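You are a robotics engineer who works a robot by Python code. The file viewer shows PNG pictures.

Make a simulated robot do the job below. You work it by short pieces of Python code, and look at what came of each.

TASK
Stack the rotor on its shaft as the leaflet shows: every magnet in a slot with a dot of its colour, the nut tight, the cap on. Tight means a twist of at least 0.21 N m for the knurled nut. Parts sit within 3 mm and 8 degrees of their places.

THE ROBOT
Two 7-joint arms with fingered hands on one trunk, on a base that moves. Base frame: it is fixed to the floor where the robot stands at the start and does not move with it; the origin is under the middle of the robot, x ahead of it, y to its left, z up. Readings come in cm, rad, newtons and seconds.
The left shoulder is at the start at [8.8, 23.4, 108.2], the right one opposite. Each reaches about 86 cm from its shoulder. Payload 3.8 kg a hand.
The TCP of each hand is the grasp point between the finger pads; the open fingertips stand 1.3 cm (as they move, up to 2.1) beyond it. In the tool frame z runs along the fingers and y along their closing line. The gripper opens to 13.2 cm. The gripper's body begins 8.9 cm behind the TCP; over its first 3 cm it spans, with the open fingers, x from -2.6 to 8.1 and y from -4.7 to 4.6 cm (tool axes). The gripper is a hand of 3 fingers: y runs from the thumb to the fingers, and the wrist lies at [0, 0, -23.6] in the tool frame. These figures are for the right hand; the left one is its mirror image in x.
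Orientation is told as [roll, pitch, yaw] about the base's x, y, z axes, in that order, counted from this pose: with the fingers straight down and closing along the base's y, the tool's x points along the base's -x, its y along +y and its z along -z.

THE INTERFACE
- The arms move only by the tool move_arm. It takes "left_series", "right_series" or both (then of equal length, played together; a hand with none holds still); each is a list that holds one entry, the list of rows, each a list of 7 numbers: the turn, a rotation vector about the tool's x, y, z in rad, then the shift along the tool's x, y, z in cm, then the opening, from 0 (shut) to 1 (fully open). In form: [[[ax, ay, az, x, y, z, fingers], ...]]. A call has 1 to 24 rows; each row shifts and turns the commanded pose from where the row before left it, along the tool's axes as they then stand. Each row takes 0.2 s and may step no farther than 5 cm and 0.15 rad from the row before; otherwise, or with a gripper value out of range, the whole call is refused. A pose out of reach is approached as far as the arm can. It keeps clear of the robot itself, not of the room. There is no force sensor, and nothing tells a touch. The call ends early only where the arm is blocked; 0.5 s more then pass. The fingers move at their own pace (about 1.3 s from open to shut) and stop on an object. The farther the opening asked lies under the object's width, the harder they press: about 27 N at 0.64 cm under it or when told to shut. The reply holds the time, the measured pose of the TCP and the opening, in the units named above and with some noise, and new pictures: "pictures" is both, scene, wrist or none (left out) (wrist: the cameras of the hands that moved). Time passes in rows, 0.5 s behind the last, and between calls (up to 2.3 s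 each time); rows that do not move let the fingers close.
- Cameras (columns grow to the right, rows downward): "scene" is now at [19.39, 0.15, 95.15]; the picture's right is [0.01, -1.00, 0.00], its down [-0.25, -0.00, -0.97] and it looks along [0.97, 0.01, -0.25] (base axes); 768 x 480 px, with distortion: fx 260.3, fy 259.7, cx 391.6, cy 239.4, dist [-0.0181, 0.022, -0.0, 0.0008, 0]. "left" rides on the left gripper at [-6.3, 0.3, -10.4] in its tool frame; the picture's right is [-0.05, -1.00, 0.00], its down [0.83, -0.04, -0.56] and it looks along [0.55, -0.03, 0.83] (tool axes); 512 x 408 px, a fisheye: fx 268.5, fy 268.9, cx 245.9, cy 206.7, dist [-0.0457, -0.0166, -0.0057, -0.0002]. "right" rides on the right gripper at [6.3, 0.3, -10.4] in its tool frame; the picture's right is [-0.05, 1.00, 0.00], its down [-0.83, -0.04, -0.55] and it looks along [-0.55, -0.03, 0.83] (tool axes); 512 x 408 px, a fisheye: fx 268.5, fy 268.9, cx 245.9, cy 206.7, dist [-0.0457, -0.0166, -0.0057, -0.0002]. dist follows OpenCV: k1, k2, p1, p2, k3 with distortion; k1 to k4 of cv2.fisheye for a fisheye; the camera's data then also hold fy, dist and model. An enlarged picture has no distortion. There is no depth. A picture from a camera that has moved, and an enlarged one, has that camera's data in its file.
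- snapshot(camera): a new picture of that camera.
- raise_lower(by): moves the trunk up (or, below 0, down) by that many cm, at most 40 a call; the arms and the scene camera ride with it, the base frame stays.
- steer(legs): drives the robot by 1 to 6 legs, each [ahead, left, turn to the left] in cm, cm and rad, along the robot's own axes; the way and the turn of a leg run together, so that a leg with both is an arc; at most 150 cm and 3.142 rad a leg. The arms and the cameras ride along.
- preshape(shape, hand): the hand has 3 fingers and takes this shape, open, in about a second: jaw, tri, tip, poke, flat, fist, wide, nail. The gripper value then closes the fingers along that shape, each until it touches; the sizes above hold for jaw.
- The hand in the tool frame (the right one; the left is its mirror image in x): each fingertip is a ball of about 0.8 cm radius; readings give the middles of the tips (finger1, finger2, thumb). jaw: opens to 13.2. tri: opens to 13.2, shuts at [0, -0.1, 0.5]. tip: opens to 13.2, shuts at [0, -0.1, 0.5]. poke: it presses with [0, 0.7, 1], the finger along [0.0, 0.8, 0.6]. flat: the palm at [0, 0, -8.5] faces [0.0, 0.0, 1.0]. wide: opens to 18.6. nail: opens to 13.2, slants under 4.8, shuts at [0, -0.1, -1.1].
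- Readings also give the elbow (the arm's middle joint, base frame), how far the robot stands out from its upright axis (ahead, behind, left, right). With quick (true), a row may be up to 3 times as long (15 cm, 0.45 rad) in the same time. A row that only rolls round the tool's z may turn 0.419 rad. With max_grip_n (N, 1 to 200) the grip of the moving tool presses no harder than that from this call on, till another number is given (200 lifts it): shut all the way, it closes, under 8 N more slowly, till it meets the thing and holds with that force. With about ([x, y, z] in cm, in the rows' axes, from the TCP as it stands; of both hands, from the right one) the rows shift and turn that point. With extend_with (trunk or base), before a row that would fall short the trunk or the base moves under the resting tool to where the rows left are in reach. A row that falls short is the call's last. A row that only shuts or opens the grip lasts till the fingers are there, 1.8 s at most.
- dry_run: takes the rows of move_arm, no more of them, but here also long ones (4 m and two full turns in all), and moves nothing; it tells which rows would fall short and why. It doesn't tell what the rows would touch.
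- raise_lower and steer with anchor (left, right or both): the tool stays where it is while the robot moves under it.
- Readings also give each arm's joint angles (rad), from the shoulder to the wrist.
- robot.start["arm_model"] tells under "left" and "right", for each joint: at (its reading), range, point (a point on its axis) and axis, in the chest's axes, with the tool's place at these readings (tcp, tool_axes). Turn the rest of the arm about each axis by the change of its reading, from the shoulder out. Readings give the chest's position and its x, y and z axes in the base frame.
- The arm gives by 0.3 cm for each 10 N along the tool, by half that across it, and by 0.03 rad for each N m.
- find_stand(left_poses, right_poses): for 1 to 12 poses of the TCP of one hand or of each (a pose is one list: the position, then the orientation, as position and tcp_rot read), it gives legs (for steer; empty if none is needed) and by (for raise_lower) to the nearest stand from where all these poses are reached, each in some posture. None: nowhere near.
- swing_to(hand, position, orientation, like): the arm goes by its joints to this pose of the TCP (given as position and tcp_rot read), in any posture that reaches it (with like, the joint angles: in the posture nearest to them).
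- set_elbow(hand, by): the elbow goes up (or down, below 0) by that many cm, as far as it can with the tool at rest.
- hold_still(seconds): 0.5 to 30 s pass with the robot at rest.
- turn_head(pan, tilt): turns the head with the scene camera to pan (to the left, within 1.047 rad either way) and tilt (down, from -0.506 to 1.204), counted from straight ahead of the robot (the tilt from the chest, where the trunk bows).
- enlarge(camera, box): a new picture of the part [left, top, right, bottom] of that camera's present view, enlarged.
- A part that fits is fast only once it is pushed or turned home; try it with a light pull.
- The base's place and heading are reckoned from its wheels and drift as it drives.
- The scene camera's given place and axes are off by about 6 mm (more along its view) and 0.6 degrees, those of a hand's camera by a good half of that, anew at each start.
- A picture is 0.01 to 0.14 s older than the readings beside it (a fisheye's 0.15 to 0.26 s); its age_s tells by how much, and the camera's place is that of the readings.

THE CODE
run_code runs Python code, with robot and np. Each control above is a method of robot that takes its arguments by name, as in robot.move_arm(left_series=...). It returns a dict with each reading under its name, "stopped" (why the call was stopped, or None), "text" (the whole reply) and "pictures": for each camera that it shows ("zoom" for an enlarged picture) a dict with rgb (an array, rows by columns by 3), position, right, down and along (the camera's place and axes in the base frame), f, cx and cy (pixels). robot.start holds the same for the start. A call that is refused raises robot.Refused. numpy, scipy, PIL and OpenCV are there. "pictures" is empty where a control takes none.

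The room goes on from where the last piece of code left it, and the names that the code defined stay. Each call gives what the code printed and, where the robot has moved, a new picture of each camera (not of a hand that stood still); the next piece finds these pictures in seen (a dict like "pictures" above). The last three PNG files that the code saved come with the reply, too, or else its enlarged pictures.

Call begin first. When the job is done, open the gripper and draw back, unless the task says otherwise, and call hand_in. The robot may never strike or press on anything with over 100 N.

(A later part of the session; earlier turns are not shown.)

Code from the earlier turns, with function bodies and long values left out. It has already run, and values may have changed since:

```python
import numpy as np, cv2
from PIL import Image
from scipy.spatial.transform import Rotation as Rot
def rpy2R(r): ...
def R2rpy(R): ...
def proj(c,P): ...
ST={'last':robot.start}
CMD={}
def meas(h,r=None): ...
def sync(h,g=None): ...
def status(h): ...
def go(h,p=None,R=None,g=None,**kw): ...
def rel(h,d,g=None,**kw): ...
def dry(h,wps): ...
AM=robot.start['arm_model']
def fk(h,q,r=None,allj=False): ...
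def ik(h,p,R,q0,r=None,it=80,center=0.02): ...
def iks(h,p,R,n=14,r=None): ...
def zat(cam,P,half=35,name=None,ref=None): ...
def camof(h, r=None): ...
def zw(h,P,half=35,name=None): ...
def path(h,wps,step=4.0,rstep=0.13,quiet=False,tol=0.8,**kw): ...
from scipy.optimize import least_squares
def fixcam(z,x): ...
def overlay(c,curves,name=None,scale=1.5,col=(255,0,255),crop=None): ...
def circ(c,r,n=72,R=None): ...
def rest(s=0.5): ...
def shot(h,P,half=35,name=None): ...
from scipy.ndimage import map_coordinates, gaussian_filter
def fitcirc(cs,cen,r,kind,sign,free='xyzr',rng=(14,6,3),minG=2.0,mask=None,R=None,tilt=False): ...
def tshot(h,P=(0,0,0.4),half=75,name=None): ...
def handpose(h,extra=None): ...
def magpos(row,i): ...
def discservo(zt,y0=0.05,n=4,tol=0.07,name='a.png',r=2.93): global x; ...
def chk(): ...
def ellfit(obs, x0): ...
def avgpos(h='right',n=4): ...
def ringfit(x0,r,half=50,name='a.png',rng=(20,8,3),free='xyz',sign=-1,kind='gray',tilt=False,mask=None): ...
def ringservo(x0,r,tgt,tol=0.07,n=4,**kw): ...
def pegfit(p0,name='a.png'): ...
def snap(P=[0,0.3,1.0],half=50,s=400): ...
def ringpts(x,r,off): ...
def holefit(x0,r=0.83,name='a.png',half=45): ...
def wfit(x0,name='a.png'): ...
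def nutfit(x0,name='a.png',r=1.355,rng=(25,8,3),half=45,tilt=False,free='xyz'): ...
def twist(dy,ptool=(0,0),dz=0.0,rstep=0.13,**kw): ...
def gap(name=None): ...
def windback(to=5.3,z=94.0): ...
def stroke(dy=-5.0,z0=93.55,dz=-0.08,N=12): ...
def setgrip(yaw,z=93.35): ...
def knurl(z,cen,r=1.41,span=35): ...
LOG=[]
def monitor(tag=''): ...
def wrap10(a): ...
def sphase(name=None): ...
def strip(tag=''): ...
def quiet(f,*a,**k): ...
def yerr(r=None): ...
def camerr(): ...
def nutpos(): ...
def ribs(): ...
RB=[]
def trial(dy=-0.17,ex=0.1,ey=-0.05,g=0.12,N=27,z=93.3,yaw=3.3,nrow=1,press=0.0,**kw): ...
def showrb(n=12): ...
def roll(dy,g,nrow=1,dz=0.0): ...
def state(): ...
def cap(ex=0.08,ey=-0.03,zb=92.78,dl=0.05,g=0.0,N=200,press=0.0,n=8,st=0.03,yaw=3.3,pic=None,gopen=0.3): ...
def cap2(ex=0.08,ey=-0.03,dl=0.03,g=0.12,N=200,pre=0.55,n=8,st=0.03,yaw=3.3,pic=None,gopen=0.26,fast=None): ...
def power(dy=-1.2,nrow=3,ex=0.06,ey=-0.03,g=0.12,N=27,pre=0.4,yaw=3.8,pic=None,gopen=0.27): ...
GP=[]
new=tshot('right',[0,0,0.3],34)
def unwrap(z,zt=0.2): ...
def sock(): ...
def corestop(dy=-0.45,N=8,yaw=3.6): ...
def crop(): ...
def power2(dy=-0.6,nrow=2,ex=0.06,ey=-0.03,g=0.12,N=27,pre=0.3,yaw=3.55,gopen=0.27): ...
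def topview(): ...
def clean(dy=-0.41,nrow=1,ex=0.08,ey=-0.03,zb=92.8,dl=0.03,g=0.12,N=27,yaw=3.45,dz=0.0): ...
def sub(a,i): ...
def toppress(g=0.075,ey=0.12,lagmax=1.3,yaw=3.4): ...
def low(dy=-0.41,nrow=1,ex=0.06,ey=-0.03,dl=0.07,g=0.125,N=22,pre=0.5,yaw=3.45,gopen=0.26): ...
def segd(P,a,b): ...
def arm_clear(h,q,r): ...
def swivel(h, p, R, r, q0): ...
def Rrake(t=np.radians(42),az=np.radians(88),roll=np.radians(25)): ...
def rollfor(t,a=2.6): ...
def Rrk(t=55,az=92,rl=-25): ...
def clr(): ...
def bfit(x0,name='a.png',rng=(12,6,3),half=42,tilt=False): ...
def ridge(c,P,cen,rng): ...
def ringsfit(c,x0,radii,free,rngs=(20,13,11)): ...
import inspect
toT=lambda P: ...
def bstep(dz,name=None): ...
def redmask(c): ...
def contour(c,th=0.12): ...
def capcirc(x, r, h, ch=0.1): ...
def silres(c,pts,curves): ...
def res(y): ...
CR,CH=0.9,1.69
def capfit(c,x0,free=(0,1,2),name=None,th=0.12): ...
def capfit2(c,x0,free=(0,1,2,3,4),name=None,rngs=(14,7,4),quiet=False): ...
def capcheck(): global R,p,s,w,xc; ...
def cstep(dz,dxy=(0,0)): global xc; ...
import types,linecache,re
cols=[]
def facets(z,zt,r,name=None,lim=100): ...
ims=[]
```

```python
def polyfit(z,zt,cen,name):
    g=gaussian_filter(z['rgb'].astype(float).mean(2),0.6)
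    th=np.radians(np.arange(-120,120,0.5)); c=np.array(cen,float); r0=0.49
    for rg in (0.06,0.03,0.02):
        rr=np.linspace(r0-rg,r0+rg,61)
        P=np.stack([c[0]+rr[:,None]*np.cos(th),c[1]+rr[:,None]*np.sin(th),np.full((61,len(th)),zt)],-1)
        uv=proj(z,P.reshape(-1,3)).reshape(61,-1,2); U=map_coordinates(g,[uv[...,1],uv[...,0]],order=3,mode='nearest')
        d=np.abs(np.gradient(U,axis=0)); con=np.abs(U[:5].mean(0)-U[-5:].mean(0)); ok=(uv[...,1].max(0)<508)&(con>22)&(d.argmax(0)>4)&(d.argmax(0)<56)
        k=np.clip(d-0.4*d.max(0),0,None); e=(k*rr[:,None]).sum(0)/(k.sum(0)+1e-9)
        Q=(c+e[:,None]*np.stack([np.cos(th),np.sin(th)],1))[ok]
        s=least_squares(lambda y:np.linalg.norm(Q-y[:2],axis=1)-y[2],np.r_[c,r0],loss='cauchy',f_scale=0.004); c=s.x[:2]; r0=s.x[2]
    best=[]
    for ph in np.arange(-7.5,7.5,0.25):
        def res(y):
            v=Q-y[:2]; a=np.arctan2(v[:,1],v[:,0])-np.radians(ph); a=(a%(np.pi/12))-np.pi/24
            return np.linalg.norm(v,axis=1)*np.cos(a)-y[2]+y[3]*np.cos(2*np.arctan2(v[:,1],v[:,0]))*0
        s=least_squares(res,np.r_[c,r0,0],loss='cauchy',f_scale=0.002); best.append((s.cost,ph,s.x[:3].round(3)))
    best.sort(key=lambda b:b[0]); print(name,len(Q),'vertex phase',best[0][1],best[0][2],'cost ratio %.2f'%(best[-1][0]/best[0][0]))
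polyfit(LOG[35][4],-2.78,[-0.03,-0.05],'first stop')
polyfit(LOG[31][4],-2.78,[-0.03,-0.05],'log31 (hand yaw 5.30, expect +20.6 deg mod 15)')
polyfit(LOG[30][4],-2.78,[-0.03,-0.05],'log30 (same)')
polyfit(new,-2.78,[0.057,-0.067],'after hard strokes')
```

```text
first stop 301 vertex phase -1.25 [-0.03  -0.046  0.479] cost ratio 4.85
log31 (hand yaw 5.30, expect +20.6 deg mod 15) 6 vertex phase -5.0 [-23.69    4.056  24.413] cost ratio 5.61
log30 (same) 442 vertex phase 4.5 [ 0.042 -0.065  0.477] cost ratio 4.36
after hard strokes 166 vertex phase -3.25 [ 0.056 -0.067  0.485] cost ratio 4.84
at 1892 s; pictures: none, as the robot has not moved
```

```python
def Rside(psi,gam=0.14,rho=0.29):
    a=np.array([np.cos(psi),np.sin(psi),0]); up=np.array([0,0,1.])
    z=a*np.cos(gam)-up*np.sin(gam); x=up*np.cos(gam)+a*np.sin(gam); y=np.cross(z,x)
    return np.stack([x,y,z],1)@Rot.from_rotvec([0,0,-rho]).as_matrix()
R_=Rside(1.1); print('up in tool',R_[2]); print('thumb h',R_[2]@[0,-2.1,0.3],'low finger',R_[2]@[-1.2,2.0,0.5],'upper',R_[2]@[1.2,2.0,0.5])
print(np.array(AM['right']['range']).round(2).tolist()); print(ST['last']['right_joint angles'])
NB0=zat('scene',[48.35,-7.43,92.6],14,'nb0.png')
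```

```text
up in tool [ 0.949  0.283 -0.14 ]
thumb h -0.6364873160412213 low finger -0.6421047189858646 upper 1.6351794741472478
[[-1.15, 2.97], [-0.4, 2.57], [-2.57, 2.57], [0.03, 2.51], [-2.86, 2.86], [-2.01, 2.01], [-3.0, 3.0]]
[2.142, 1.183, -1.85, 1.756, -1.183, 1.29, 1.438]
at 1892 s; pictures: nb0.png
```

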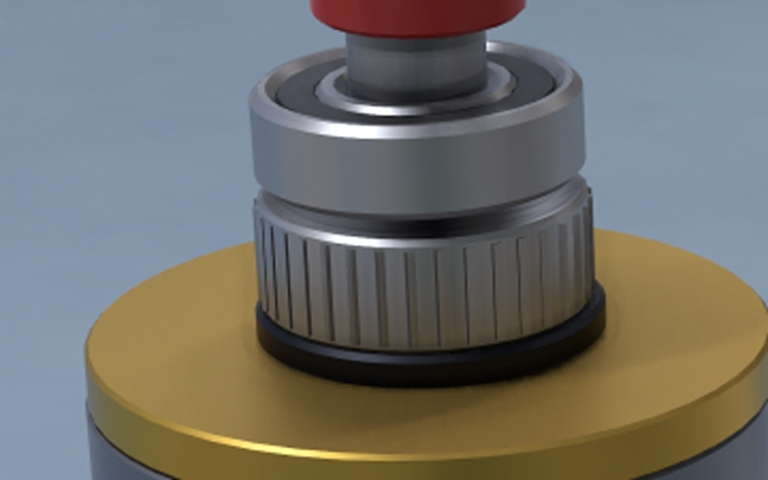

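```python
PN=np.array([48.36,-7.45,93.3])
for psi in (1.3,1.0,0.7,0.4,0.1):
    print('psi',psi)
    for q,m,e in iks('right',PN,Rside(psi),n=16)[:3]:
        pts=fk('right',q,None,True)[2]; print('   ',q.round(2),'margin %.2f'%m,'elbow',e.round(1),'wrist',pts[5].round(1),'shoulder',pts[1].round(1))
```

```text
psi 1.3
    [ 1.23  1.41 -1.58  1.6   0.38  0.92  2.11] margin 0.89 elbow [ 19.8 -37.6 115. ] wrist [ 42.1 -30.   96.6] shoulder [  4.   -9.4 116.3]
    [ 0.46  0.61  0.18  1.57  1.93 -1.39  0.04] margin 0.62 elbow [ 13.  -27.3  90.3] wrist [ 42.1 -30.   96.6] shoulder [  2.8  -9.7 115.5]
    [ 1.52  1.38 -2.    1.59 -2.52 -1.   -1.21] margin 0.34 elbow [ 22.4 -36.  118.3] wrist [ 42.1 -30.   96.6] shoulder [  4.3  -9.2 116.8]
psi 1.0
    [ 0.3   0.46  0.28  1.85  1.68 -1.17  0.24] margin 0.66 elbow [  7.5 -24.3  87. ] wrist [ 35.7 -27.1  96.6] shoulder [  2.4  -9.7 115.4]
    [ 1.08  1.52 -1.47  1.88  0.8   0.6   1.72] margin 0.63 elbow [ 16.1 -39.4 115.5] wrist [ 35.7 -27.1  96.6] shoulder [  3.8  -9.5 116.1]
    [ 1.23  1.52 -1.67  1.88 -2.25 -0.65 -1.49] margin 0.61 elbow [ 17.2 -39.  116.9] wrist [ 35.7 -27.1  96.6] shoulder [  4.   -9.4 116.3]
psi 0.7
    [ 0.13  0.92 -0.13  2.09 -1.61  0.32 -2.52] margin 0.43 elbow [  3.3 -34.9  95.1] wrist [ 30.5 -22.5  96.6] shoulder [  2.1  -9.8 115.4]
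    [ 0.16  0.36  0.24  2.09  1.34 -0.91  0.48] margin 0.42 elbow [  2.8 -21.6  85.3] wrist [ 30.5 -22.5  96.6] shoulder [  2.2  -9.8 115.4]
    [ 0.24  1.22 -0.42  2.09  1.06  0.03  1.26] margin 0.42 elbow [  6.6 -39.3 103. ] wrist [ 30.5 -22.5  96.6] shoulder [  2.3  -9.8 115.4]
psi 0.4
    [ 0.06  0.52 -0.03  2.26  0.59 -0.54  1.24] margin 0.25 elbow [ -0.1 -25.6  87.3] wrist [ 26.8 -16.6  96.6] shoulder [  2.   -9.8 115.5]
    [ 0.07  0.36  0.06  2.26 -2.42  0.65 -2.14] margin 0.25 elbow [ -0.5 -21.1  85.3] wrist [ 26.8 -16.6  96.6] shoulder [  2.   -9.8 115.5]
    [ 0.07  0.29  0.1   2.26  0.76 -0.7   0.91] margin 0.25 elbow [ -0.5 -19.2  84.6] wrist [ 26.8 -16.6  96.6] shoulder [  2.   -9.8 115.5]
psi 0.1
    [ 0.05  0.17 -0.09  2.34 -0.   -0.69  1.43] margin 0.18 elbow [ -1.4 -15.   83.7] wrist [25.1 -9.8 96.6] shoulder [  1.9  -9.8 115.5]
    [ 0.11  0.53 -0.28  2.34 -0.31 -0.76  2.02] margin 0.17 elbow [  1.3 -25.3  87. ] wrist [25.1 -9.8 96.6] shoulder [  2.1  -9.8 115.4]
    [ 0.45  1.07 -0.8   2.36  2.55  1.06 -0.36] margin 0.16 elbow [ 11.2 -36.2  98.8] wrist [25.1 -9.8 96.6] shoulder [  2.8  -9.7 115.5]
at 1892 s; pictures: none, as the robot has not moved
```

```python
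rel('right',[0,0,4],step=2,quiet=True); go('right',g=0.45,quiet=True)
go('right',[48,-22,108],step=3,quiet=True); clr()
Rs=Rside(1.3); R0=CMD['right']['R']; rv=Rot.from_matrix(R0.T@Rs).as_rotvec(); print('angle',np.linalg.norm(rv))
q=np.array(ST['last']['right_joint angles'])
for t in np.linspace(0,1,13):
    pt=np.array([48,-22,108])+t*np.array([0,6,-2]); Rt=R0@Rot.from_rotvec(rv*t).as_matrix()
    q,e,m=ik('right',pt,Rt,q,it=40); pts=fk('right',q,None,True)[2]
    print(round(t,2),q.round(2),'err %.2f m %.2f'%(e,m),'wrist',pts[5].round(0),'elbow',pts[3].round(0),'cam',(pt+Rt@[7,0,-10.4]).round(0))
dry('right',[([48,-16,106],Rs,None)]);
```

```text
TCP [ 47.96 -22.22 108.2 ] card 46.0 39.7 rotor 39.0 elbow [20.37, -33.71, 130.93] q7 1.058
angle 2.6990712134682924
0.0 [ 2.05  1.47 -1.6   1.59 -1.21  1.62  1.09] err 0.00 m 0.39 wrist [ 48. -22. 132.] elbow [ 21. -34. 129.] cam [ 44. -28. 118.]
0.08 [ 2.03  1.41 -1.63  1.43 -1.09  1.68  1.17] err 0.00 m 0.32 wrist [ 51. -24. 131.] elbow [ 23. -33. 129.] cam [ 45. -28. 118.]
0.17 [ 2.02  1.35 -1.68  1.29 -0.95  1.74  1.24] err 0.00 m 0.27 wrist [ 53. -26. 130.] elbow [ 24. -32. 129.] cam [ 45. -27. 118.]
0.25 [ 1.99  1.3  -1.71  1.15 -0.81  1.79  1.33] err 0.00 m 0.21 wrist [ 55. -28. 129.] elbow [ 25. -31. 128.] cam [ 45. -27. 118.]
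0.33 [ 1.94  1.27 -1.72  1.03 -0.68  1.84  1.43] err 0.00 m 0.16 wrist [ 56. -30. 127.] elbow [ 26. -31. 127.] cam [ 45. -27. 117.]
0.42 [ 1.87  1.26 -1.7   0.95 -0.56  1.88  1.57] err 0.00 m 0.13 wrist [ 57. -33. 125.] elbow [ 27. -31. 125.] cam [ 45. -27. 117.]
0.5 [ 1.79  1.27 -1.66  0.92 -0.44  1.88  1.72] err 0.00 m 0.13 wrist [ 56. -35. 122.] elbow [ 26. -32. 124.] cam [ 45. -27. 116.]
0.58 [ 1.71  1.3  -1.61  0.94 -0.33  1.84  1.88] err 0.00 m 0.17 wrist [ 55. -37. 120.] elbow [ 26. -33. 122.] cam [ 45. -26. 116.]
0.67 [ 1.63  1.36 -1.56  1.01 -0.21  1.75  2.04] err 0.00 m 0.25 wrist [ 53. -38. 117.] elbow [ 24. -34. 121.] cam [ 45. -26. 116.]
0.75 [ 1.55  1.43 -1.53  1.12 -0.1   1.63  2.18] err 0.00 m 0.38 wrist [ 51. -39. 115.] elbow [ 22. -36. 121.] cam [ 45. -26. 115.]
0.83 [ 1.48  1.51 -1.53  1.25  0.02  1.48  2.28] err 0.00 m 0.52 wrist [ 48. -40. 113.] elbow [ 19. -37. 121.] cam [ 44. -26. 115.]
0.92 [ 1.43  1.59 -1.54  1.4   0.15  1.32  2.36] err 0.00 m 0.64 wrist [ 45. -39. 111.] elbow [ 17. -39. 121.] cam [ 44. -25. 114.]
1.0 [ 1.37  1.67 -1.54  1.56  0.28  1.14  2.42] err 0.00 m 0.58 wrist [ 42. -39. 109.] elbow [ 15. -39. 122.] cam [ 44. -24. 114.]
every row is in reach
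right fingertips at the last pose, as now bent (base frame): [[51.4, -16.0, 108.1], [51.9, -16.5, 105.9], [44.5, -14.7, 104.9]]
at 1897 s; pictures: scene, right
```

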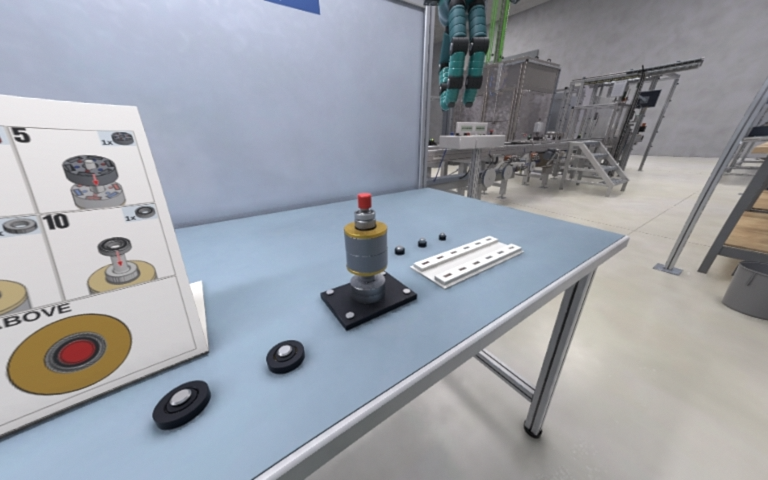

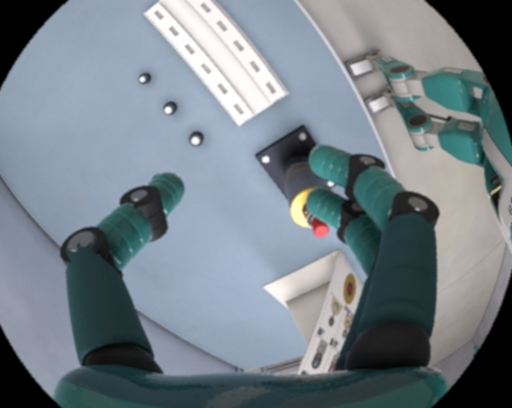

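```python
go('right',[47,-19,103],Rs,rstep=0.11); print(ST['last']['right_joint angles'],ST['last']['right_elbow'])
a_=np.array([np.cos(1.3),np.sin(1.3),0])
go('right',PN-8*a_+[0,0,1.0],step=2); rest(); print(ST['last']['right_joint angles'],ST['last']['right_elbow'],ST['last']['right_fingertips'])
w=shot('right',[48.36,-7.45,92.6],60,'w.png')
```

```text
PROBLEM None []
right t 1902.1 pos [ 47.19 -18.94 103.21] rpy [ 1.127  1.178 -0.62 ] w 5.94 err [0.15 0.18 0.01] rerr [-0.201 -0.964  0.159] stopped None
Traceback (most recent call last):
  File "code254", line 2, in <module>
    go('right',[47,-19,103],Rs,rstep=0.11); print(ST['last']['right_joint angles'],ST['last']['right_elbow'])
    ~~^^^^^^^^^^^^^^^^^^^^^^^^^^^^^^^^^^^^
  File "code8", line 37, in go
    def go(h,p=None,R=None,g=None,**kw): return path(h,[(p,R,g)],**kw)
                                                ~~~~^^^^^^^^^^^^^^^^^^
  File "code19", line 13, in path
    print('PROBLEM',r['stopped'],[l for l in r['text'].split('\n') if 'reach' in l or 'short' in l or 'block' in l]); status(h); sync(h); raise Short()
                                                                                                                                          ^^^^^^^^^^^^^
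Short
at 1902 s; pictures: scene, right
```

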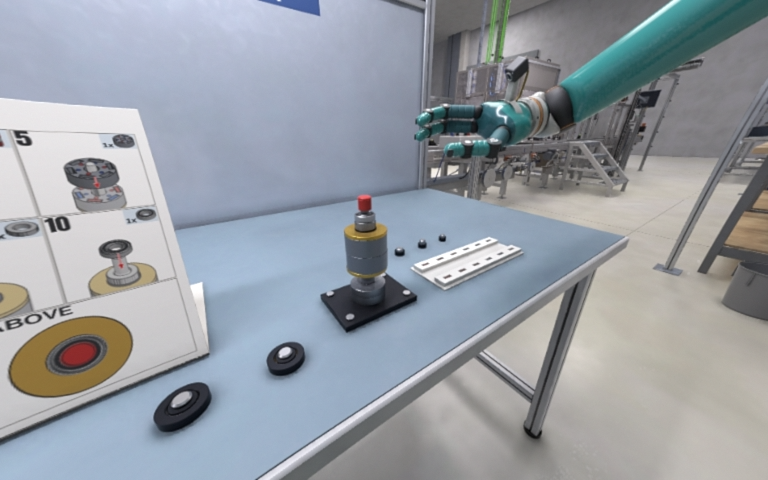

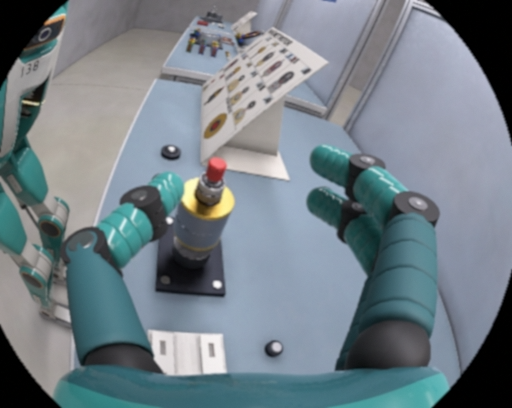

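```python
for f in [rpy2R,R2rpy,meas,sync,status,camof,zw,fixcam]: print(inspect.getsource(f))
r=ST['last']; print(r['text'])
pf,Rf=fk('right',r['right_joint angles']); print(pf,'fk vs target',Rot.from_matrix(Rf@Rs.T).as_rotvec())
print('meas vs fk',Rot.from_matrix(meas('right')[1]@Rf.T).as_rotvec())
```

```text
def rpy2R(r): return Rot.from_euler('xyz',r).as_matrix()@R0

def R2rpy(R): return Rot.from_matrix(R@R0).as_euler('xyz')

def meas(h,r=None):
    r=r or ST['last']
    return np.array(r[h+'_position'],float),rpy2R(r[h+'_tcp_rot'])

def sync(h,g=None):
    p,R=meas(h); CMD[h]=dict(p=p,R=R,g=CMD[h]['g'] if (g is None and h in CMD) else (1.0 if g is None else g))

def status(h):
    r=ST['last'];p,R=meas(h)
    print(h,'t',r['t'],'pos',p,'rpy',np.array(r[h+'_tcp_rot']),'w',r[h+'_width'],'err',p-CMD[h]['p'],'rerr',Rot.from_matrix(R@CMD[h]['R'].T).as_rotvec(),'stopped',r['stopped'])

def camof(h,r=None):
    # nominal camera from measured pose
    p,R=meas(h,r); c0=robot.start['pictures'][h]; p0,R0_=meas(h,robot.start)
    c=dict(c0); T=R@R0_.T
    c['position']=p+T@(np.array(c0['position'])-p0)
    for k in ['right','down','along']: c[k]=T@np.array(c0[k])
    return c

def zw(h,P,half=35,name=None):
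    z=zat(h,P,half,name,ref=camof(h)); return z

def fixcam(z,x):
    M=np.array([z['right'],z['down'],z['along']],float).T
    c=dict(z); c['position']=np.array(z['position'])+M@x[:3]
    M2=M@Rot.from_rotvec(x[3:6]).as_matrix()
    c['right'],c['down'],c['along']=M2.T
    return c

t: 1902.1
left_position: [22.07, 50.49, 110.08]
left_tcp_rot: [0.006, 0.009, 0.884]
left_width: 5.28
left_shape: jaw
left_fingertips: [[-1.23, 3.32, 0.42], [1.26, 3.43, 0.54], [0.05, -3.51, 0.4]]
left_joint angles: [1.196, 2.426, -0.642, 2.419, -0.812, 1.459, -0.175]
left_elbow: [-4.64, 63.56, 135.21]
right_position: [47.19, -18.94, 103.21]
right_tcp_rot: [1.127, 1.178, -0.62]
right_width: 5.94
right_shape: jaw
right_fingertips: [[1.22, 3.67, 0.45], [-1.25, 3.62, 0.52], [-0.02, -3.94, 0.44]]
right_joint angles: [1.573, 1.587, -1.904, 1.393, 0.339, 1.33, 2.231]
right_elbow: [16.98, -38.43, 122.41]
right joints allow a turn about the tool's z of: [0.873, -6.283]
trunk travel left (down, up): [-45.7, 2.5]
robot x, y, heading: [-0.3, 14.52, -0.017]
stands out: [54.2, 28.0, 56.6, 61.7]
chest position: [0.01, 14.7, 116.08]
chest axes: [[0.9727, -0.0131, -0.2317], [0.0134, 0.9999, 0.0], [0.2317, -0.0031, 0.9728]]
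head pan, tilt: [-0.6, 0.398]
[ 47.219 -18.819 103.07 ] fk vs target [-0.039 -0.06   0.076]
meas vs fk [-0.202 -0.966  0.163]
at 1902 s; pictures: none, as the robot has not moved
```

```python
R0=np.diag([-1.,1,-1])
pm,Rm=meas('right'); print('meas vs fk',Rot.from_matrix(Rm@Rf.T).as_rotvec(),'meas vs target',Rot.from_matrix(Rm@Rs.T).as_rotvec())
c=robot.snapshot(camera='right')['pictures']['right']; cn=camof('right'); print(np.array(c['along']),cn['along'],np.array(c['position']),cn['position'])
```

```text
meas vs fk [-0.001  0.    -0.001] meas vs target [-0.04  -0.059  0.075]
[ 0.312  0.683 -0.66 ] [ 0.315  0.684 -0.658] [ 43.56 -27.59 110.83] [ 43.584 -27.46  110.745]
at 1902 s; pictures: none, as the robot has not moved
```

```python
sync('right'); CMD['right']['g']=0.45
go('right',[47,-19,103],Rs,rstep=0.11)
a_=np.array([np.cos(1.3),np.sin(1.3),0])
go('right',PN-8*a_+[0,0,1.0],step=2); rest(); print(ST['last']['right_joint angles'],ST['last']['right_elbow'],ST['last']['right_fingertips'])
w=shot('right',[48.36,-7.45,92.6],60,'w.png')
```

```text
right t 1902.6 pos [ 46.9  -18.95 103.15] rpy [ 1.119  1.253 -0.701] w 5.94 err [-0.1   0.05  0.15] rerr [0.004 0.001 0.001] stopped None
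right t 1904.0 pos [ 46.1  -15.23  94.02] rpy [ 1.12   1.253 -0.702] w 5.94 err [-0.12  -0.072 -0.28 ] rerr [ 0.004  0.001 -0.001] stopped None
[1.407, 1.484, -1.937, 1.478, 0.496, 1.192, 2.021] [18.91, -38.05, 118.57] [[1.22, 3.67, 0.45], [-1.25, 3.62, 0.52], [-0.02, -3.94, 0.44]]
at 1904 s; pictures: scene, right, w.png
```

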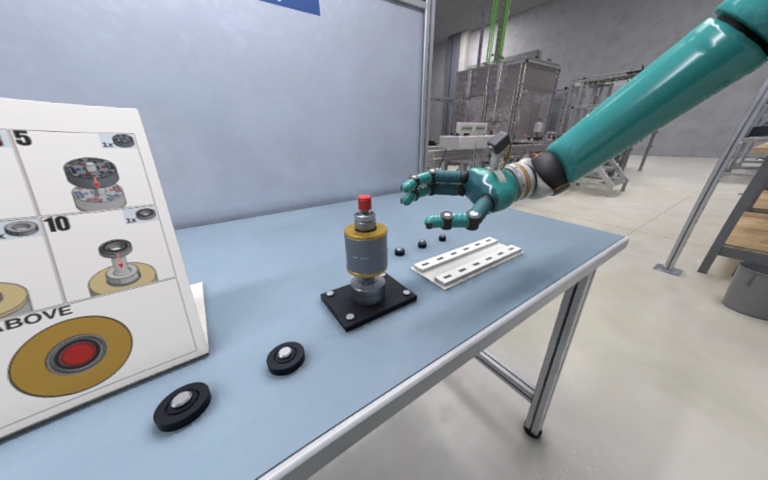

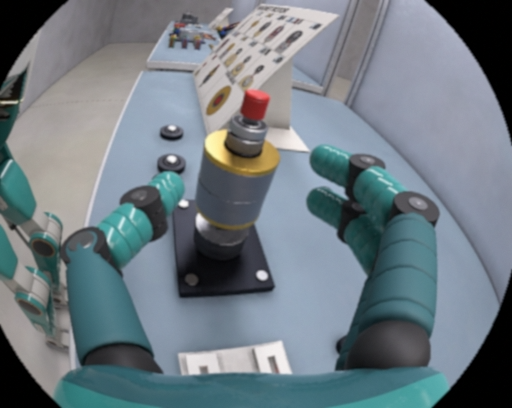

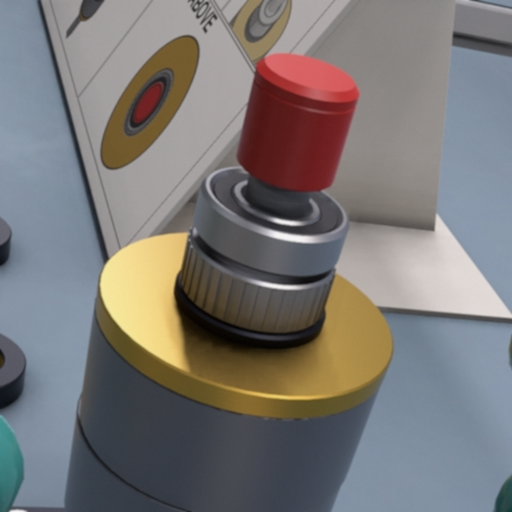

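```python
def maskcont(m,step=8):
    cs_,_=cv2.findContours(m.astype(np.uint8),cv2.RETR_EXTERNAL,cv2.CHAIN_APPROX_NONE); return cs_
def rotorfit(c,x0,name=None,free=(0,1,2)):
    im=gaussian_filter(c['rgb'].astype(float),(0.7,0.7,0)); r_,g_,b_=im[...,0],im[...,1],im[...,2]; L=im.mean(2)+20
    red=((r_-g_)/L>0.3)&((g_-b_)/L<0.15); brass=((g_-b_)/L>0.16)&(r_>g_)
    teal=cv2.dilate(((g_-r_>12)&(g_>b_-6)).astype(np.uint8),np.ones((13,13),np.uint8))>0
    def model(x):
        o=np.array(x[:3]); t=x[3]
        disc=[circ(o+[0,0,-t+0.05],3.0),circ(o+[0,0,-t],2.95),circ(o+[0,0,-0.06],3.0),circ(o,2.94)]
        cp=capcirc(np.r_[o+[x[4],x[5],2.82],0,0],CR,CH,0.12); return disc,cp
    x=np.r_[x0,0.4,0,0].astype(float)[:6] if len(x0)==3 else np.array(x0,float); free=list(free)
    K=[]
    for m in (brass,red):
        k=np.concatenate([q[:,0,:] for q in maskcont(m) if cv2.contourArea(q)>600]).astype(float)[::3]
        k=k[(k.min(1)>2)&(k.max(1)<509)]; k=k[~teal[k[:,1].astype(int),k[:,0].astype(int)]]; K.append(k)
    for gate in (30,10,4):
        KK=[k[np.abs(silres(c,k,M))<gate] for k,M in zip(K,model(x))]
        def res(y):
            xx=x.copy(); xx[free]=y; return np.concatenate([silres(c,k,M)-0.5 for k,M in zip(KK,model(xx))])
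        jac=lambda y:np.stack([(res(y+e*3e-3)-res(y-e*3e-3))/6e-3 for e in np.eye(len(y))],1)
        s=least_squares(res,x[free],jac=jac,loss='cauchy',f_scale=max(0.7,gate/6)); x[free]=s.x
    print('rotor',x,[len(k) for k in KK],round(float(np.median(np.abs(s.fun))),2))
    if name: d_,cp=model(x); overlay(c,d_[1::2]+cp[1::2]+[circ(x[:3]+[0,0,0.35],1.43),circ(x[:3]+[0,0,1.22],1.43)],name)
    return x
def sidecam(half=70):
    # picture placed by the pose reading, so that rotor minus reading is exact in the hand's frame
    pm,Rm=meas('right'); t=Rm.T@(np.array([48.36,-7.45,93.2])-pm); c=tshot('right',t,half)
    c=dict(c); c['position']=pm+Rm@c['position']
    for k in ('right','down','along'): c[k]=Rm@c[k]
    return c,pm,Rm
c,pm,Rm=sidecam(60)
xr=rotorfit(c,[48.36,-7.45,91.8]); xr=rotorfit(c,xr,'w.png',free=(0,1,2,3))
print('nut centre in tool',Rm.T@(xr[:3]+[0,0,0.85]-pm))
```

```text
rotor [48.122 -7.52  91.769  0.4    0.     0.   ] [155, 128] 0.72
rotor [48.33  -6.999 91.552  0.583  0.     0.   ] [175, 128] 0.44
nut centre in tool [-0.451 -0.152  8.668]
at 1904 s; pictures: w.png
```

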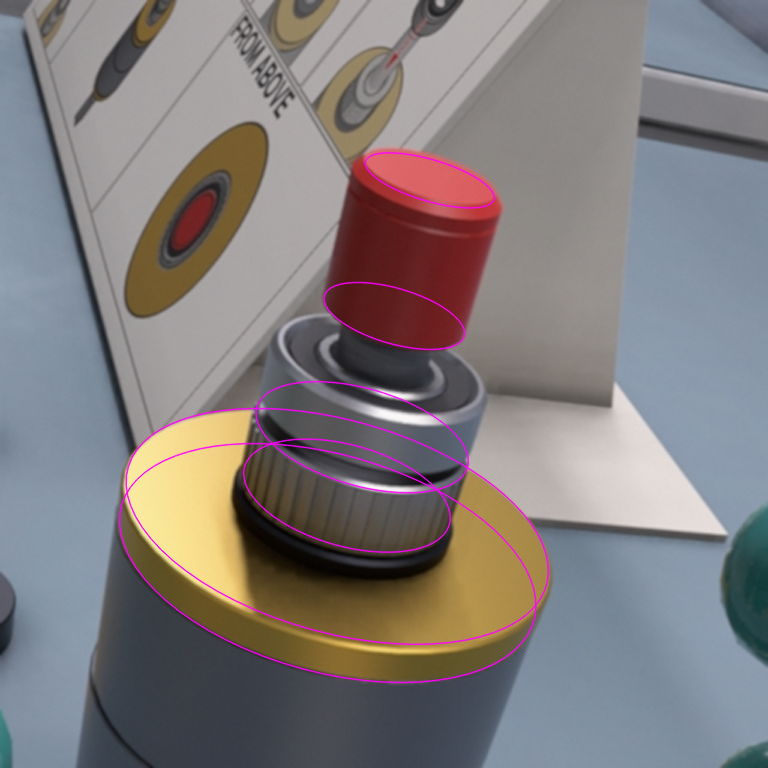

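```python
src=inspect.getsource(rotorfit).replace("3.0),circ(o+[0,0,-t],2.95),circ(o+[0,0,-0.06],3.0),circ(o,2.94)","RD),circ(o+[0,0,-t],RD-0.05),circ(o+[0,0,-0.06],RD),circ(o,RD-0.06)")
exec(src)
for RD in (2.9,2.93,2.96):
    xr=rotorfit(c,np.r_[48.2,-7.4,91.75,0.58,0,0],'w.png',free=(0,1,2,3)); print(RD,'nut centre in tool',Rm.T@(xr[:3]+[0,0,0.85]-pm))
try:
    p,R,a2=handpose('right'); print('by screws',R.T@(np.array([48.36,-7.45,92.65])-p))
except Exception as e: print('handpose failed',e)
print('by reading',Rm.T@(np.array([48.36-0.1,-7.45-0.05,92.65])-pm))
```

```text
rotor [48.211 -7.304 91.704  0.586  0.     0.   ] [183, 128] 0.77
2.9 nut centre in tool [-0.339 -0.154  8.325]
rotor [48.264 -7.169 91.666  0.625  0.     0.   ] [181, 128] 0.57
2.93 nut centre in tool [-0.361 -0.145  8.472]
rotor [48.27  -7.161 91.655  0.596  0.     0.   ] [180, 128] 0.44
2.96 nut centre in tool [-0.371 -0.144  8.483]
handpose [ 46.178 -15.296  94.137] [ 1.122  1.248 -0.696] rms 0.26172666826732766 reading [ 46.09 -15.22  94.06]
by screws [-0.346 -0.074  8.271]
by reading [-0.299 -0.039  8.137]
at 1904 s; pictures: w.png
```

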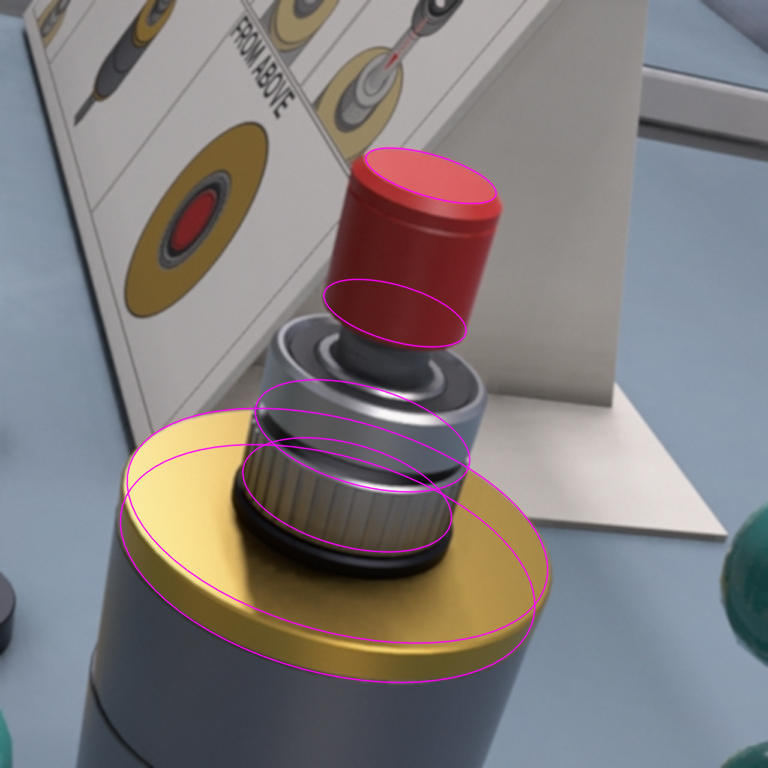

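```python
RD=2.92
AXS=np.array([48.36,-7.45]); 
def sidepose(psi,back=0.0,z=93.35,lat=0.17,al=0.1):
    a=np.array([np.cos(psi),np.sin(psi),0]); e=np.array([np.sin(psi),-np.cos(psi),0])
    return np.r_[AXS,z]-lat*e-(al+back)*a
def sidemeas(psi,name=None):
    c,pm,Rm=sidecam(75); xr=rotorfit(c,np.r_[48.22,-7.35,91.72,0.6,0,0],name)
    a=np.array([np.cos(psi),np.sin(psi),0]); e=np.array([np.sin(psi),-np.cos(psi),0]); d=xr[:3]-pm
    out=np.array([d@e,d@a,91.8-d[2]]); print('axis from TCP: lat %.2f along %.2f | TCP height %.2f'%tuple(out)); return out
PSI=1.3
go('right',sidepose(PSI,3.0,94.2)+[-0.05,0,0],g=0.28,step=1.5); rest()
o=sidemeas(PSI,'w.png'); print(ST['last']['right_fingertips'])
s=zat('scene',[48,-9,93.5],30,'s.png')
```

```text
right t 1905.7 pos [ 47.29 -10.36  94.34] rpy [ 1.117  1.252 -0.7  ] w 3.92 err [-0.027  0.032  0.14 ] rerr [0.003 0.001 0.004] stopped None
rotor [48.179 -7.281 91.811  0.6    0.     0.   ] [127, 133] 0.49
axis from TCP: lat 0.04 along 3.23 | TCP height 94.32
[[1.21, 2.69, 0.56], [-1.25, 2.58, 0.54], [-0.01, -2.58, 0.41]]
at 1906 s; pictures: scene, right, w.png, s.png
```

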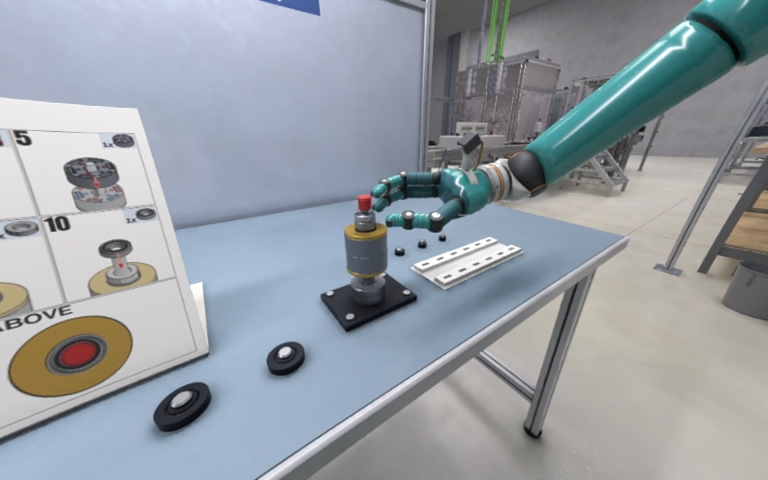

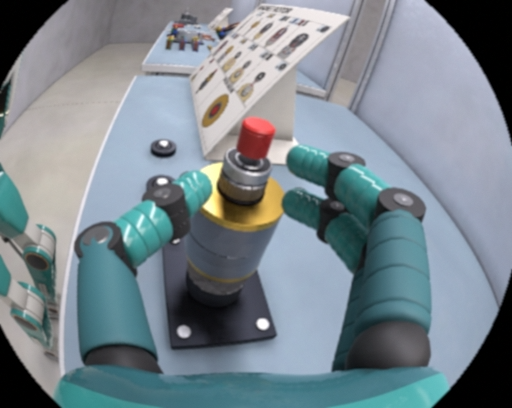

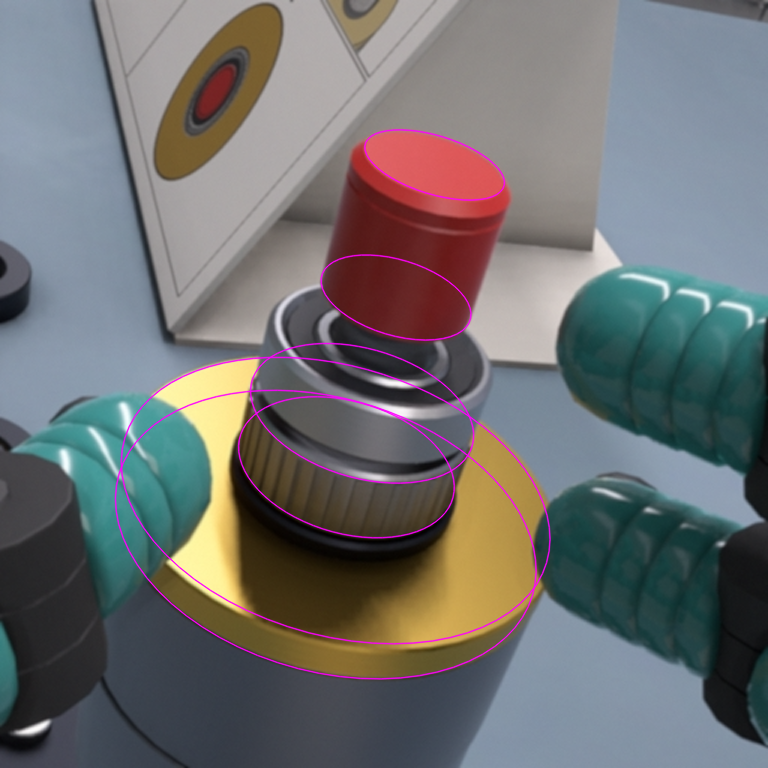

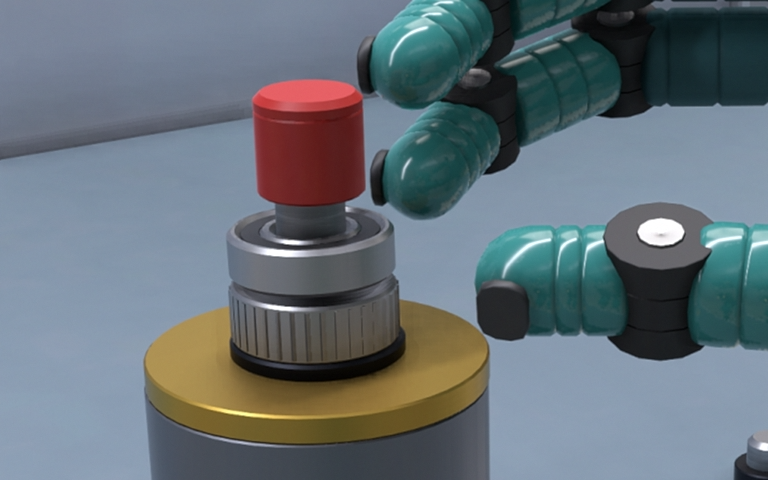

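```python
def sidemove(psi,o,tgt,gain=1.0,**kw):
    a=np.array([np.cos(psi),np.sin(psi),0]); e=np.array([np.sin(psi),-np.cos(psi),0])
    d=(o[0]-tgt[0])*e+(o[1]-tgt[1])*a+np.array([0,0,tgt[2]-o[2]]); rel('right',d*gain,step=0.8,quiet=True,**kw); rest()
sidemove(PSI,o,[0.17,0.15,93.85])
o=sidemeas(PSI,'w.png'); status('right')
s=zat('scene',[48,-8,93.5],26,'s.png')
```

```text
rotor [48.189 -7.348 91.682  0.6    0.     0.   ] [189, 166] 0.82
axis from TCP: lat 0.16 along 0.13 | TCP height 93.82
right t 1908.0 pos [48.   -7.43 93.7 ] rpy [ 1.117  1.251 -0.704] w 3.62 err [-0.012 -0.038 -0.031] rerr [0.002 0.    0.   ] stopped None
at 1908 s; pictures: scene, right, w.png, s.png
```

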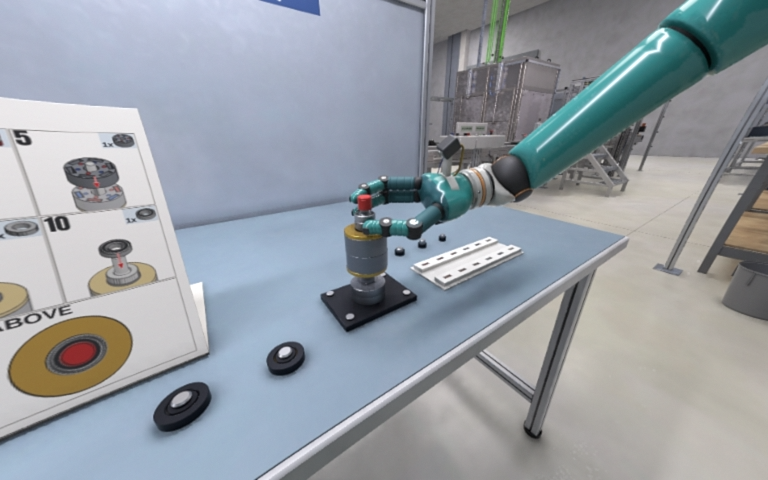

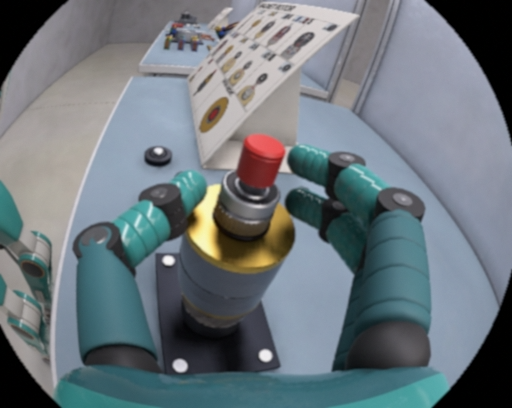

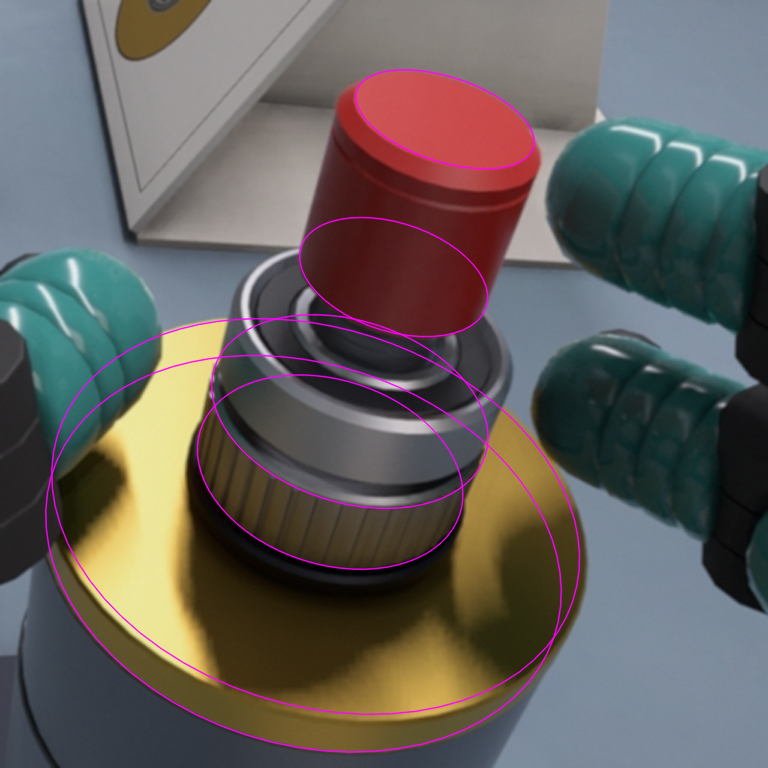

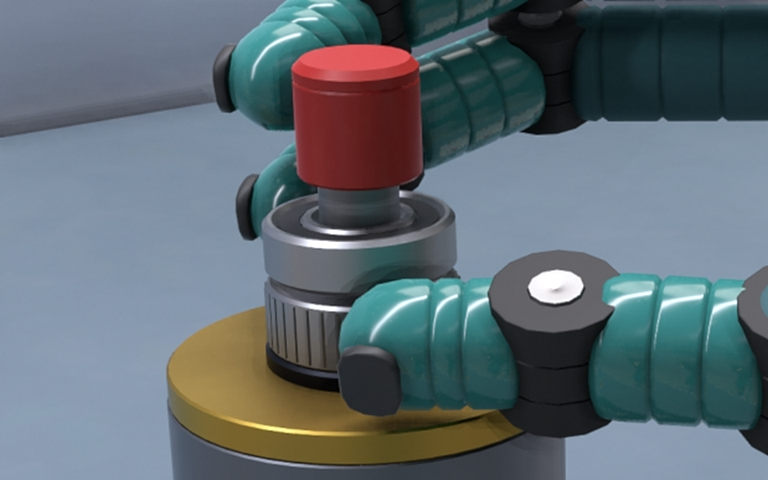

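```python
go('right',g=0.25,quiet=True)
sidemove(PSI,o,[0.17,0.15,93.42])
o=sidemeas(PSI); status('right')
s0=zat('scene',[48,-8,93.5],22)
go('right',g=0.0,max_grip_n=8,quiet=True); rest(1.0); status('right'); print(ST['last']['right_fingertips'])
o=sidemeas(PSI,'w.png')
s1=zat('scene',[48,-8,93.5],22); Image.fromarray(np.hstack([s0['rgb'],s1['rgb']])).save('s.png')
```

```text
rotor [48.099 -7.38  91.784  0.6    0.     0.   ] [155, 152] 0.57
axis from TCP: lat 0.19 along 0.14 | TCP height 93.43
right t 1909.5 pos [47.88 -7.46 93.41] rpy [ 1.115  1.253 -0.704] w 3.22 err [-0.118 -0.051  0.077] rerr [0.003 0.002 0.002] stopped None
right t 1911.8 pos [47.91 -7.45 93.39] rpy [ 1.114  1.254 -0.707] w 2.25 err [-0.088 -0.041  0.057] rerr [0.003 0.003 0.   ] stopped None
[[1.13, 1.87, 0.49], [-1.2, 2.0, 0.5], [0.03, -1.97, 0.41]]
rotor [48.06  -7.444 91.789  0.6    0.     0.   ] [139, 145] 0.62
axis from TCP: lat 0.14 along 0.05 | TCP height 93.40
at 1912 s; pictures: scene, right, w.png, s.png
```

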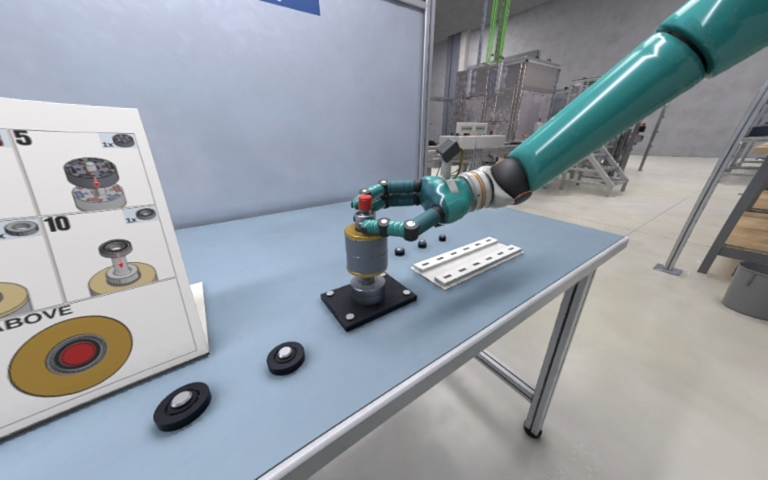

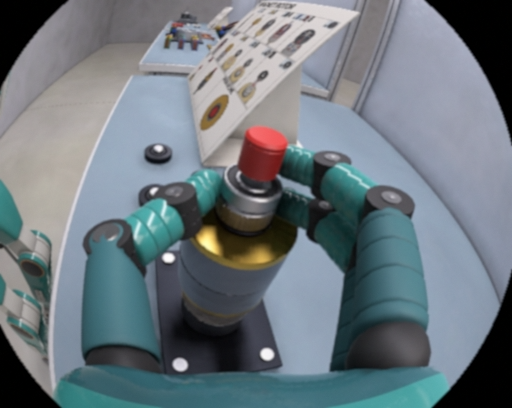

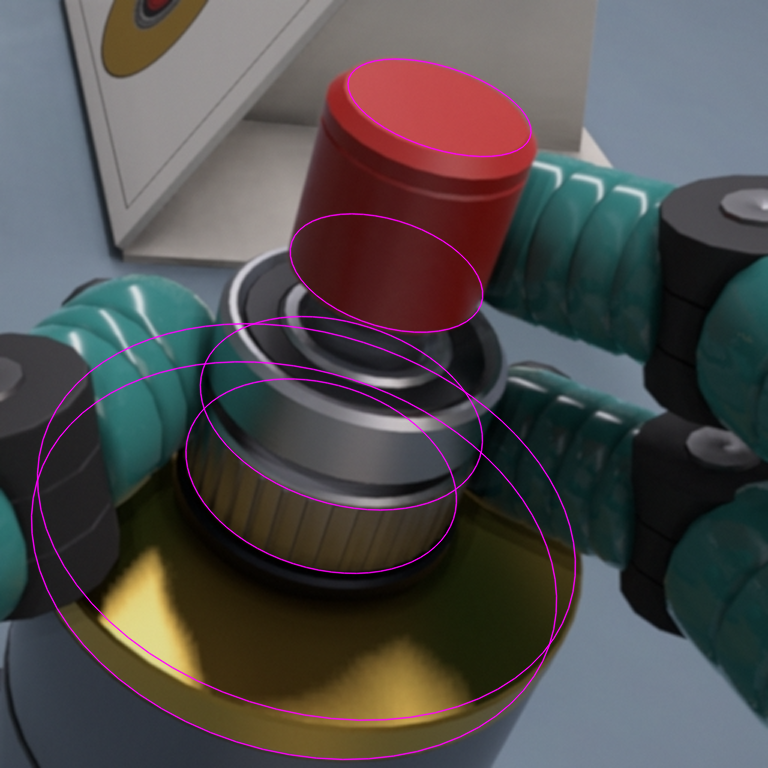

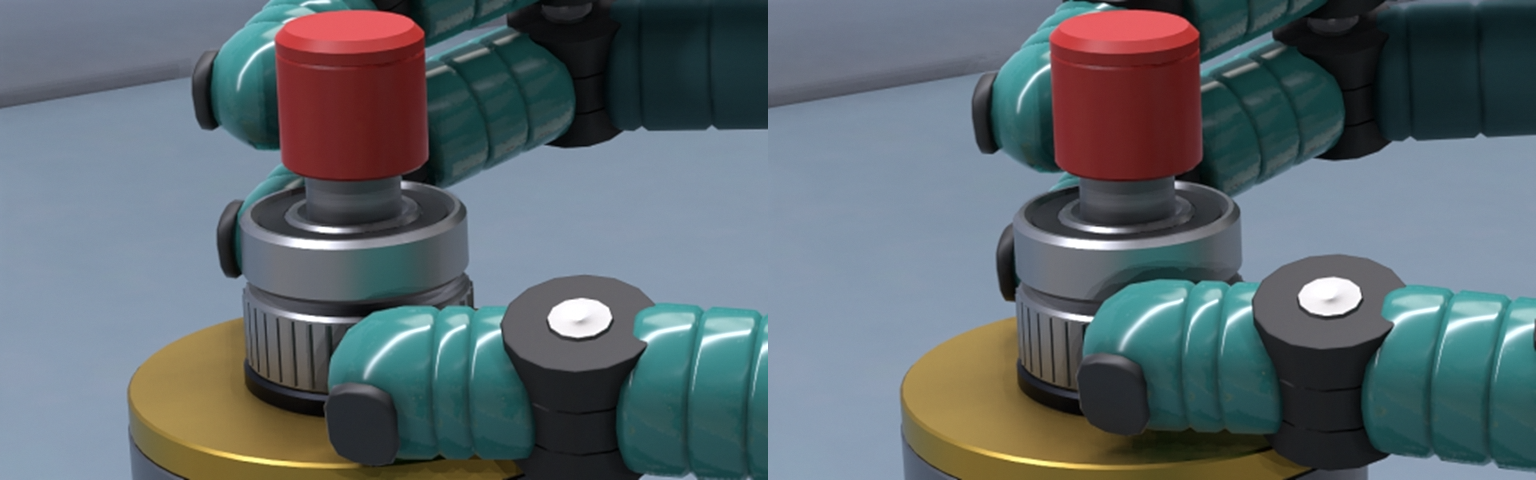

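```python
SL=[]
def sidelog(psi,tag=''):
    rest(); c,pm,Rm=sidecam(75); xr=quiet(rotorfit,c,np.r_[48.12,-7.42,91.78,0.6,0,0])
    er=Rot.from_matrix(Rm@CMD['right']['R'].T).as_rotvec()
    th=np.radians(np.arange(185,325,0.2)); zz=np.linspace(1.1,0.45,30)
    P=np.stack([np.tile(xr[0]+1.44*np.cos(th),(30,1)),np.tile(xr[1]+1.44*np.sin(th),(30,1)),np.tile((xr[2]+zz)[:,None],(1,len(th)))],-1)
    uv=proj(c,P.reshape(-1,3)).reshape(30,-1,2).astype(np.float32); U=cv2.remap(c['rgb'],uv[...,0],uv[...,1],cv2.INTER_CUBIC)
    pr=U.astype(float).mean(2)[4:26].mean(0); pr=(pr-gaussian_filter(pr,20))/gaussian_filter(pr,20)
    wv=np.exp(-0.5*((th-(psi+np.pi))/0.33)**2); ph=-np.degrees(np.angle((pr*wv*np.exp(-1j*36*th)).sum()))/36
    a=np.array([np.cos(psi),np.sin(psi),0]); e=np.array([np.sin(psi),-np.cos(psi),0]); d=xr[:3]-pm
    ft=np.array(ST['last']['right_fingertips'])
    SL.append(dict(psi=psi,er=er,ph=ph,U=U,pr=pr,c=c,ft=ft))
    print(tag,'psi %.3f give %5.1f mrad (xy %.1f %.1f) ribs %5.1f | lat %.2f al %.2f h %.2f | perr'%(psi,er[2]*1e3,er[0]*1e3,er[1]*1e3,ph,d@e,d@a,91.8-d[2]),(pm-CMD['right']['p']).round(2),'tips',ft[:,1:].ravel())
    return er[2],ph,d@e,d@a,91.8-d[2],ft
def showsl(n=14,name='a.png'):
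    Image.fromarray(cv2.resize(np.vstack([np.repeat(np.clip(128+l['pr']*900,0,255).astype(np.uint8)[None],14,0) for l in SL[-n:]]),None,fx=2,fy=2)).save(name)
def sideturn(dpsi,n=1,lat=0.17,al=0.1):
    global PSI
    a=np.array([np.cos(PSI),np.sin(PSI),0]); e=np.array([np.sin(PSI),-np.cos(PSI),0]); c=CMD['right']; cen=c['p']+lat*e+al*a; wps=[]
    for k in range(1,n+1):
        Q=Rot.from_rotvec([0,0,dpsi*k/n]).as_matrix(); wps.append((cen+Q@(c['p']-cen),Q@c['R'],None))
    path('right',wps,rstep=0.149,quiet=True,tol=2.0); PSI+=dpsi
sidelog(PSI,'8N  ')
go('right',g=0.0,max_grip_n=27,quiet=True); rest(1.0); sidelog(PSI,'27N ')
for k in range(5):
    sideturn(-0.03); L=sidelog(PSI,'turn')
    if L[5][2,1]>-1.5 or L[5][1,1]<1.4 or L[0]>0.02: break
showsl(); s=zat('scene',[48,-8,93.5],22,'s.png')
```

```text
8N   psi 1.300 give   0.2 mrad (xy 3.1 3.1) ribs  -0.6 | lat 0.14 al 0.05 h 93.40 | perr [-0.09 -0.04  0.06] tips [ 1.87  0.49  2.    0.5  -1.97  0.41]
27N  psi 1.300 give   3.8 mrad (xy 1.2 4.7) ribs  -0.1 | lat 0.19 al -0.10 h 93.40 | perr [-0.11 -0.01  0.05] tips [ 1.79  0.39  1.84  0.47 -1.84  0.32]
turn psi 1.270 give   4.3 mrad (xy -4.1 2.9) ribs  -1.0 | lat 0.22 al -0.11 h 93.40 | perr [-0.11 -0.06  0.05] tips [ 1.79  0.39  1.91  0.53 -1.84  0.32]
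turn psi 1.240 give   3.1 mrad (xy 6.7 -1.7) ribs   3.7 | lat -0.22 al -0.26 h 93.27 | perr [0.21 0.06 0.54] tips [ 1.28  0.37  1.63  0.43 -0.98  0.09]
at 1917 s; pictures: scene, right, a.png, s.png
```

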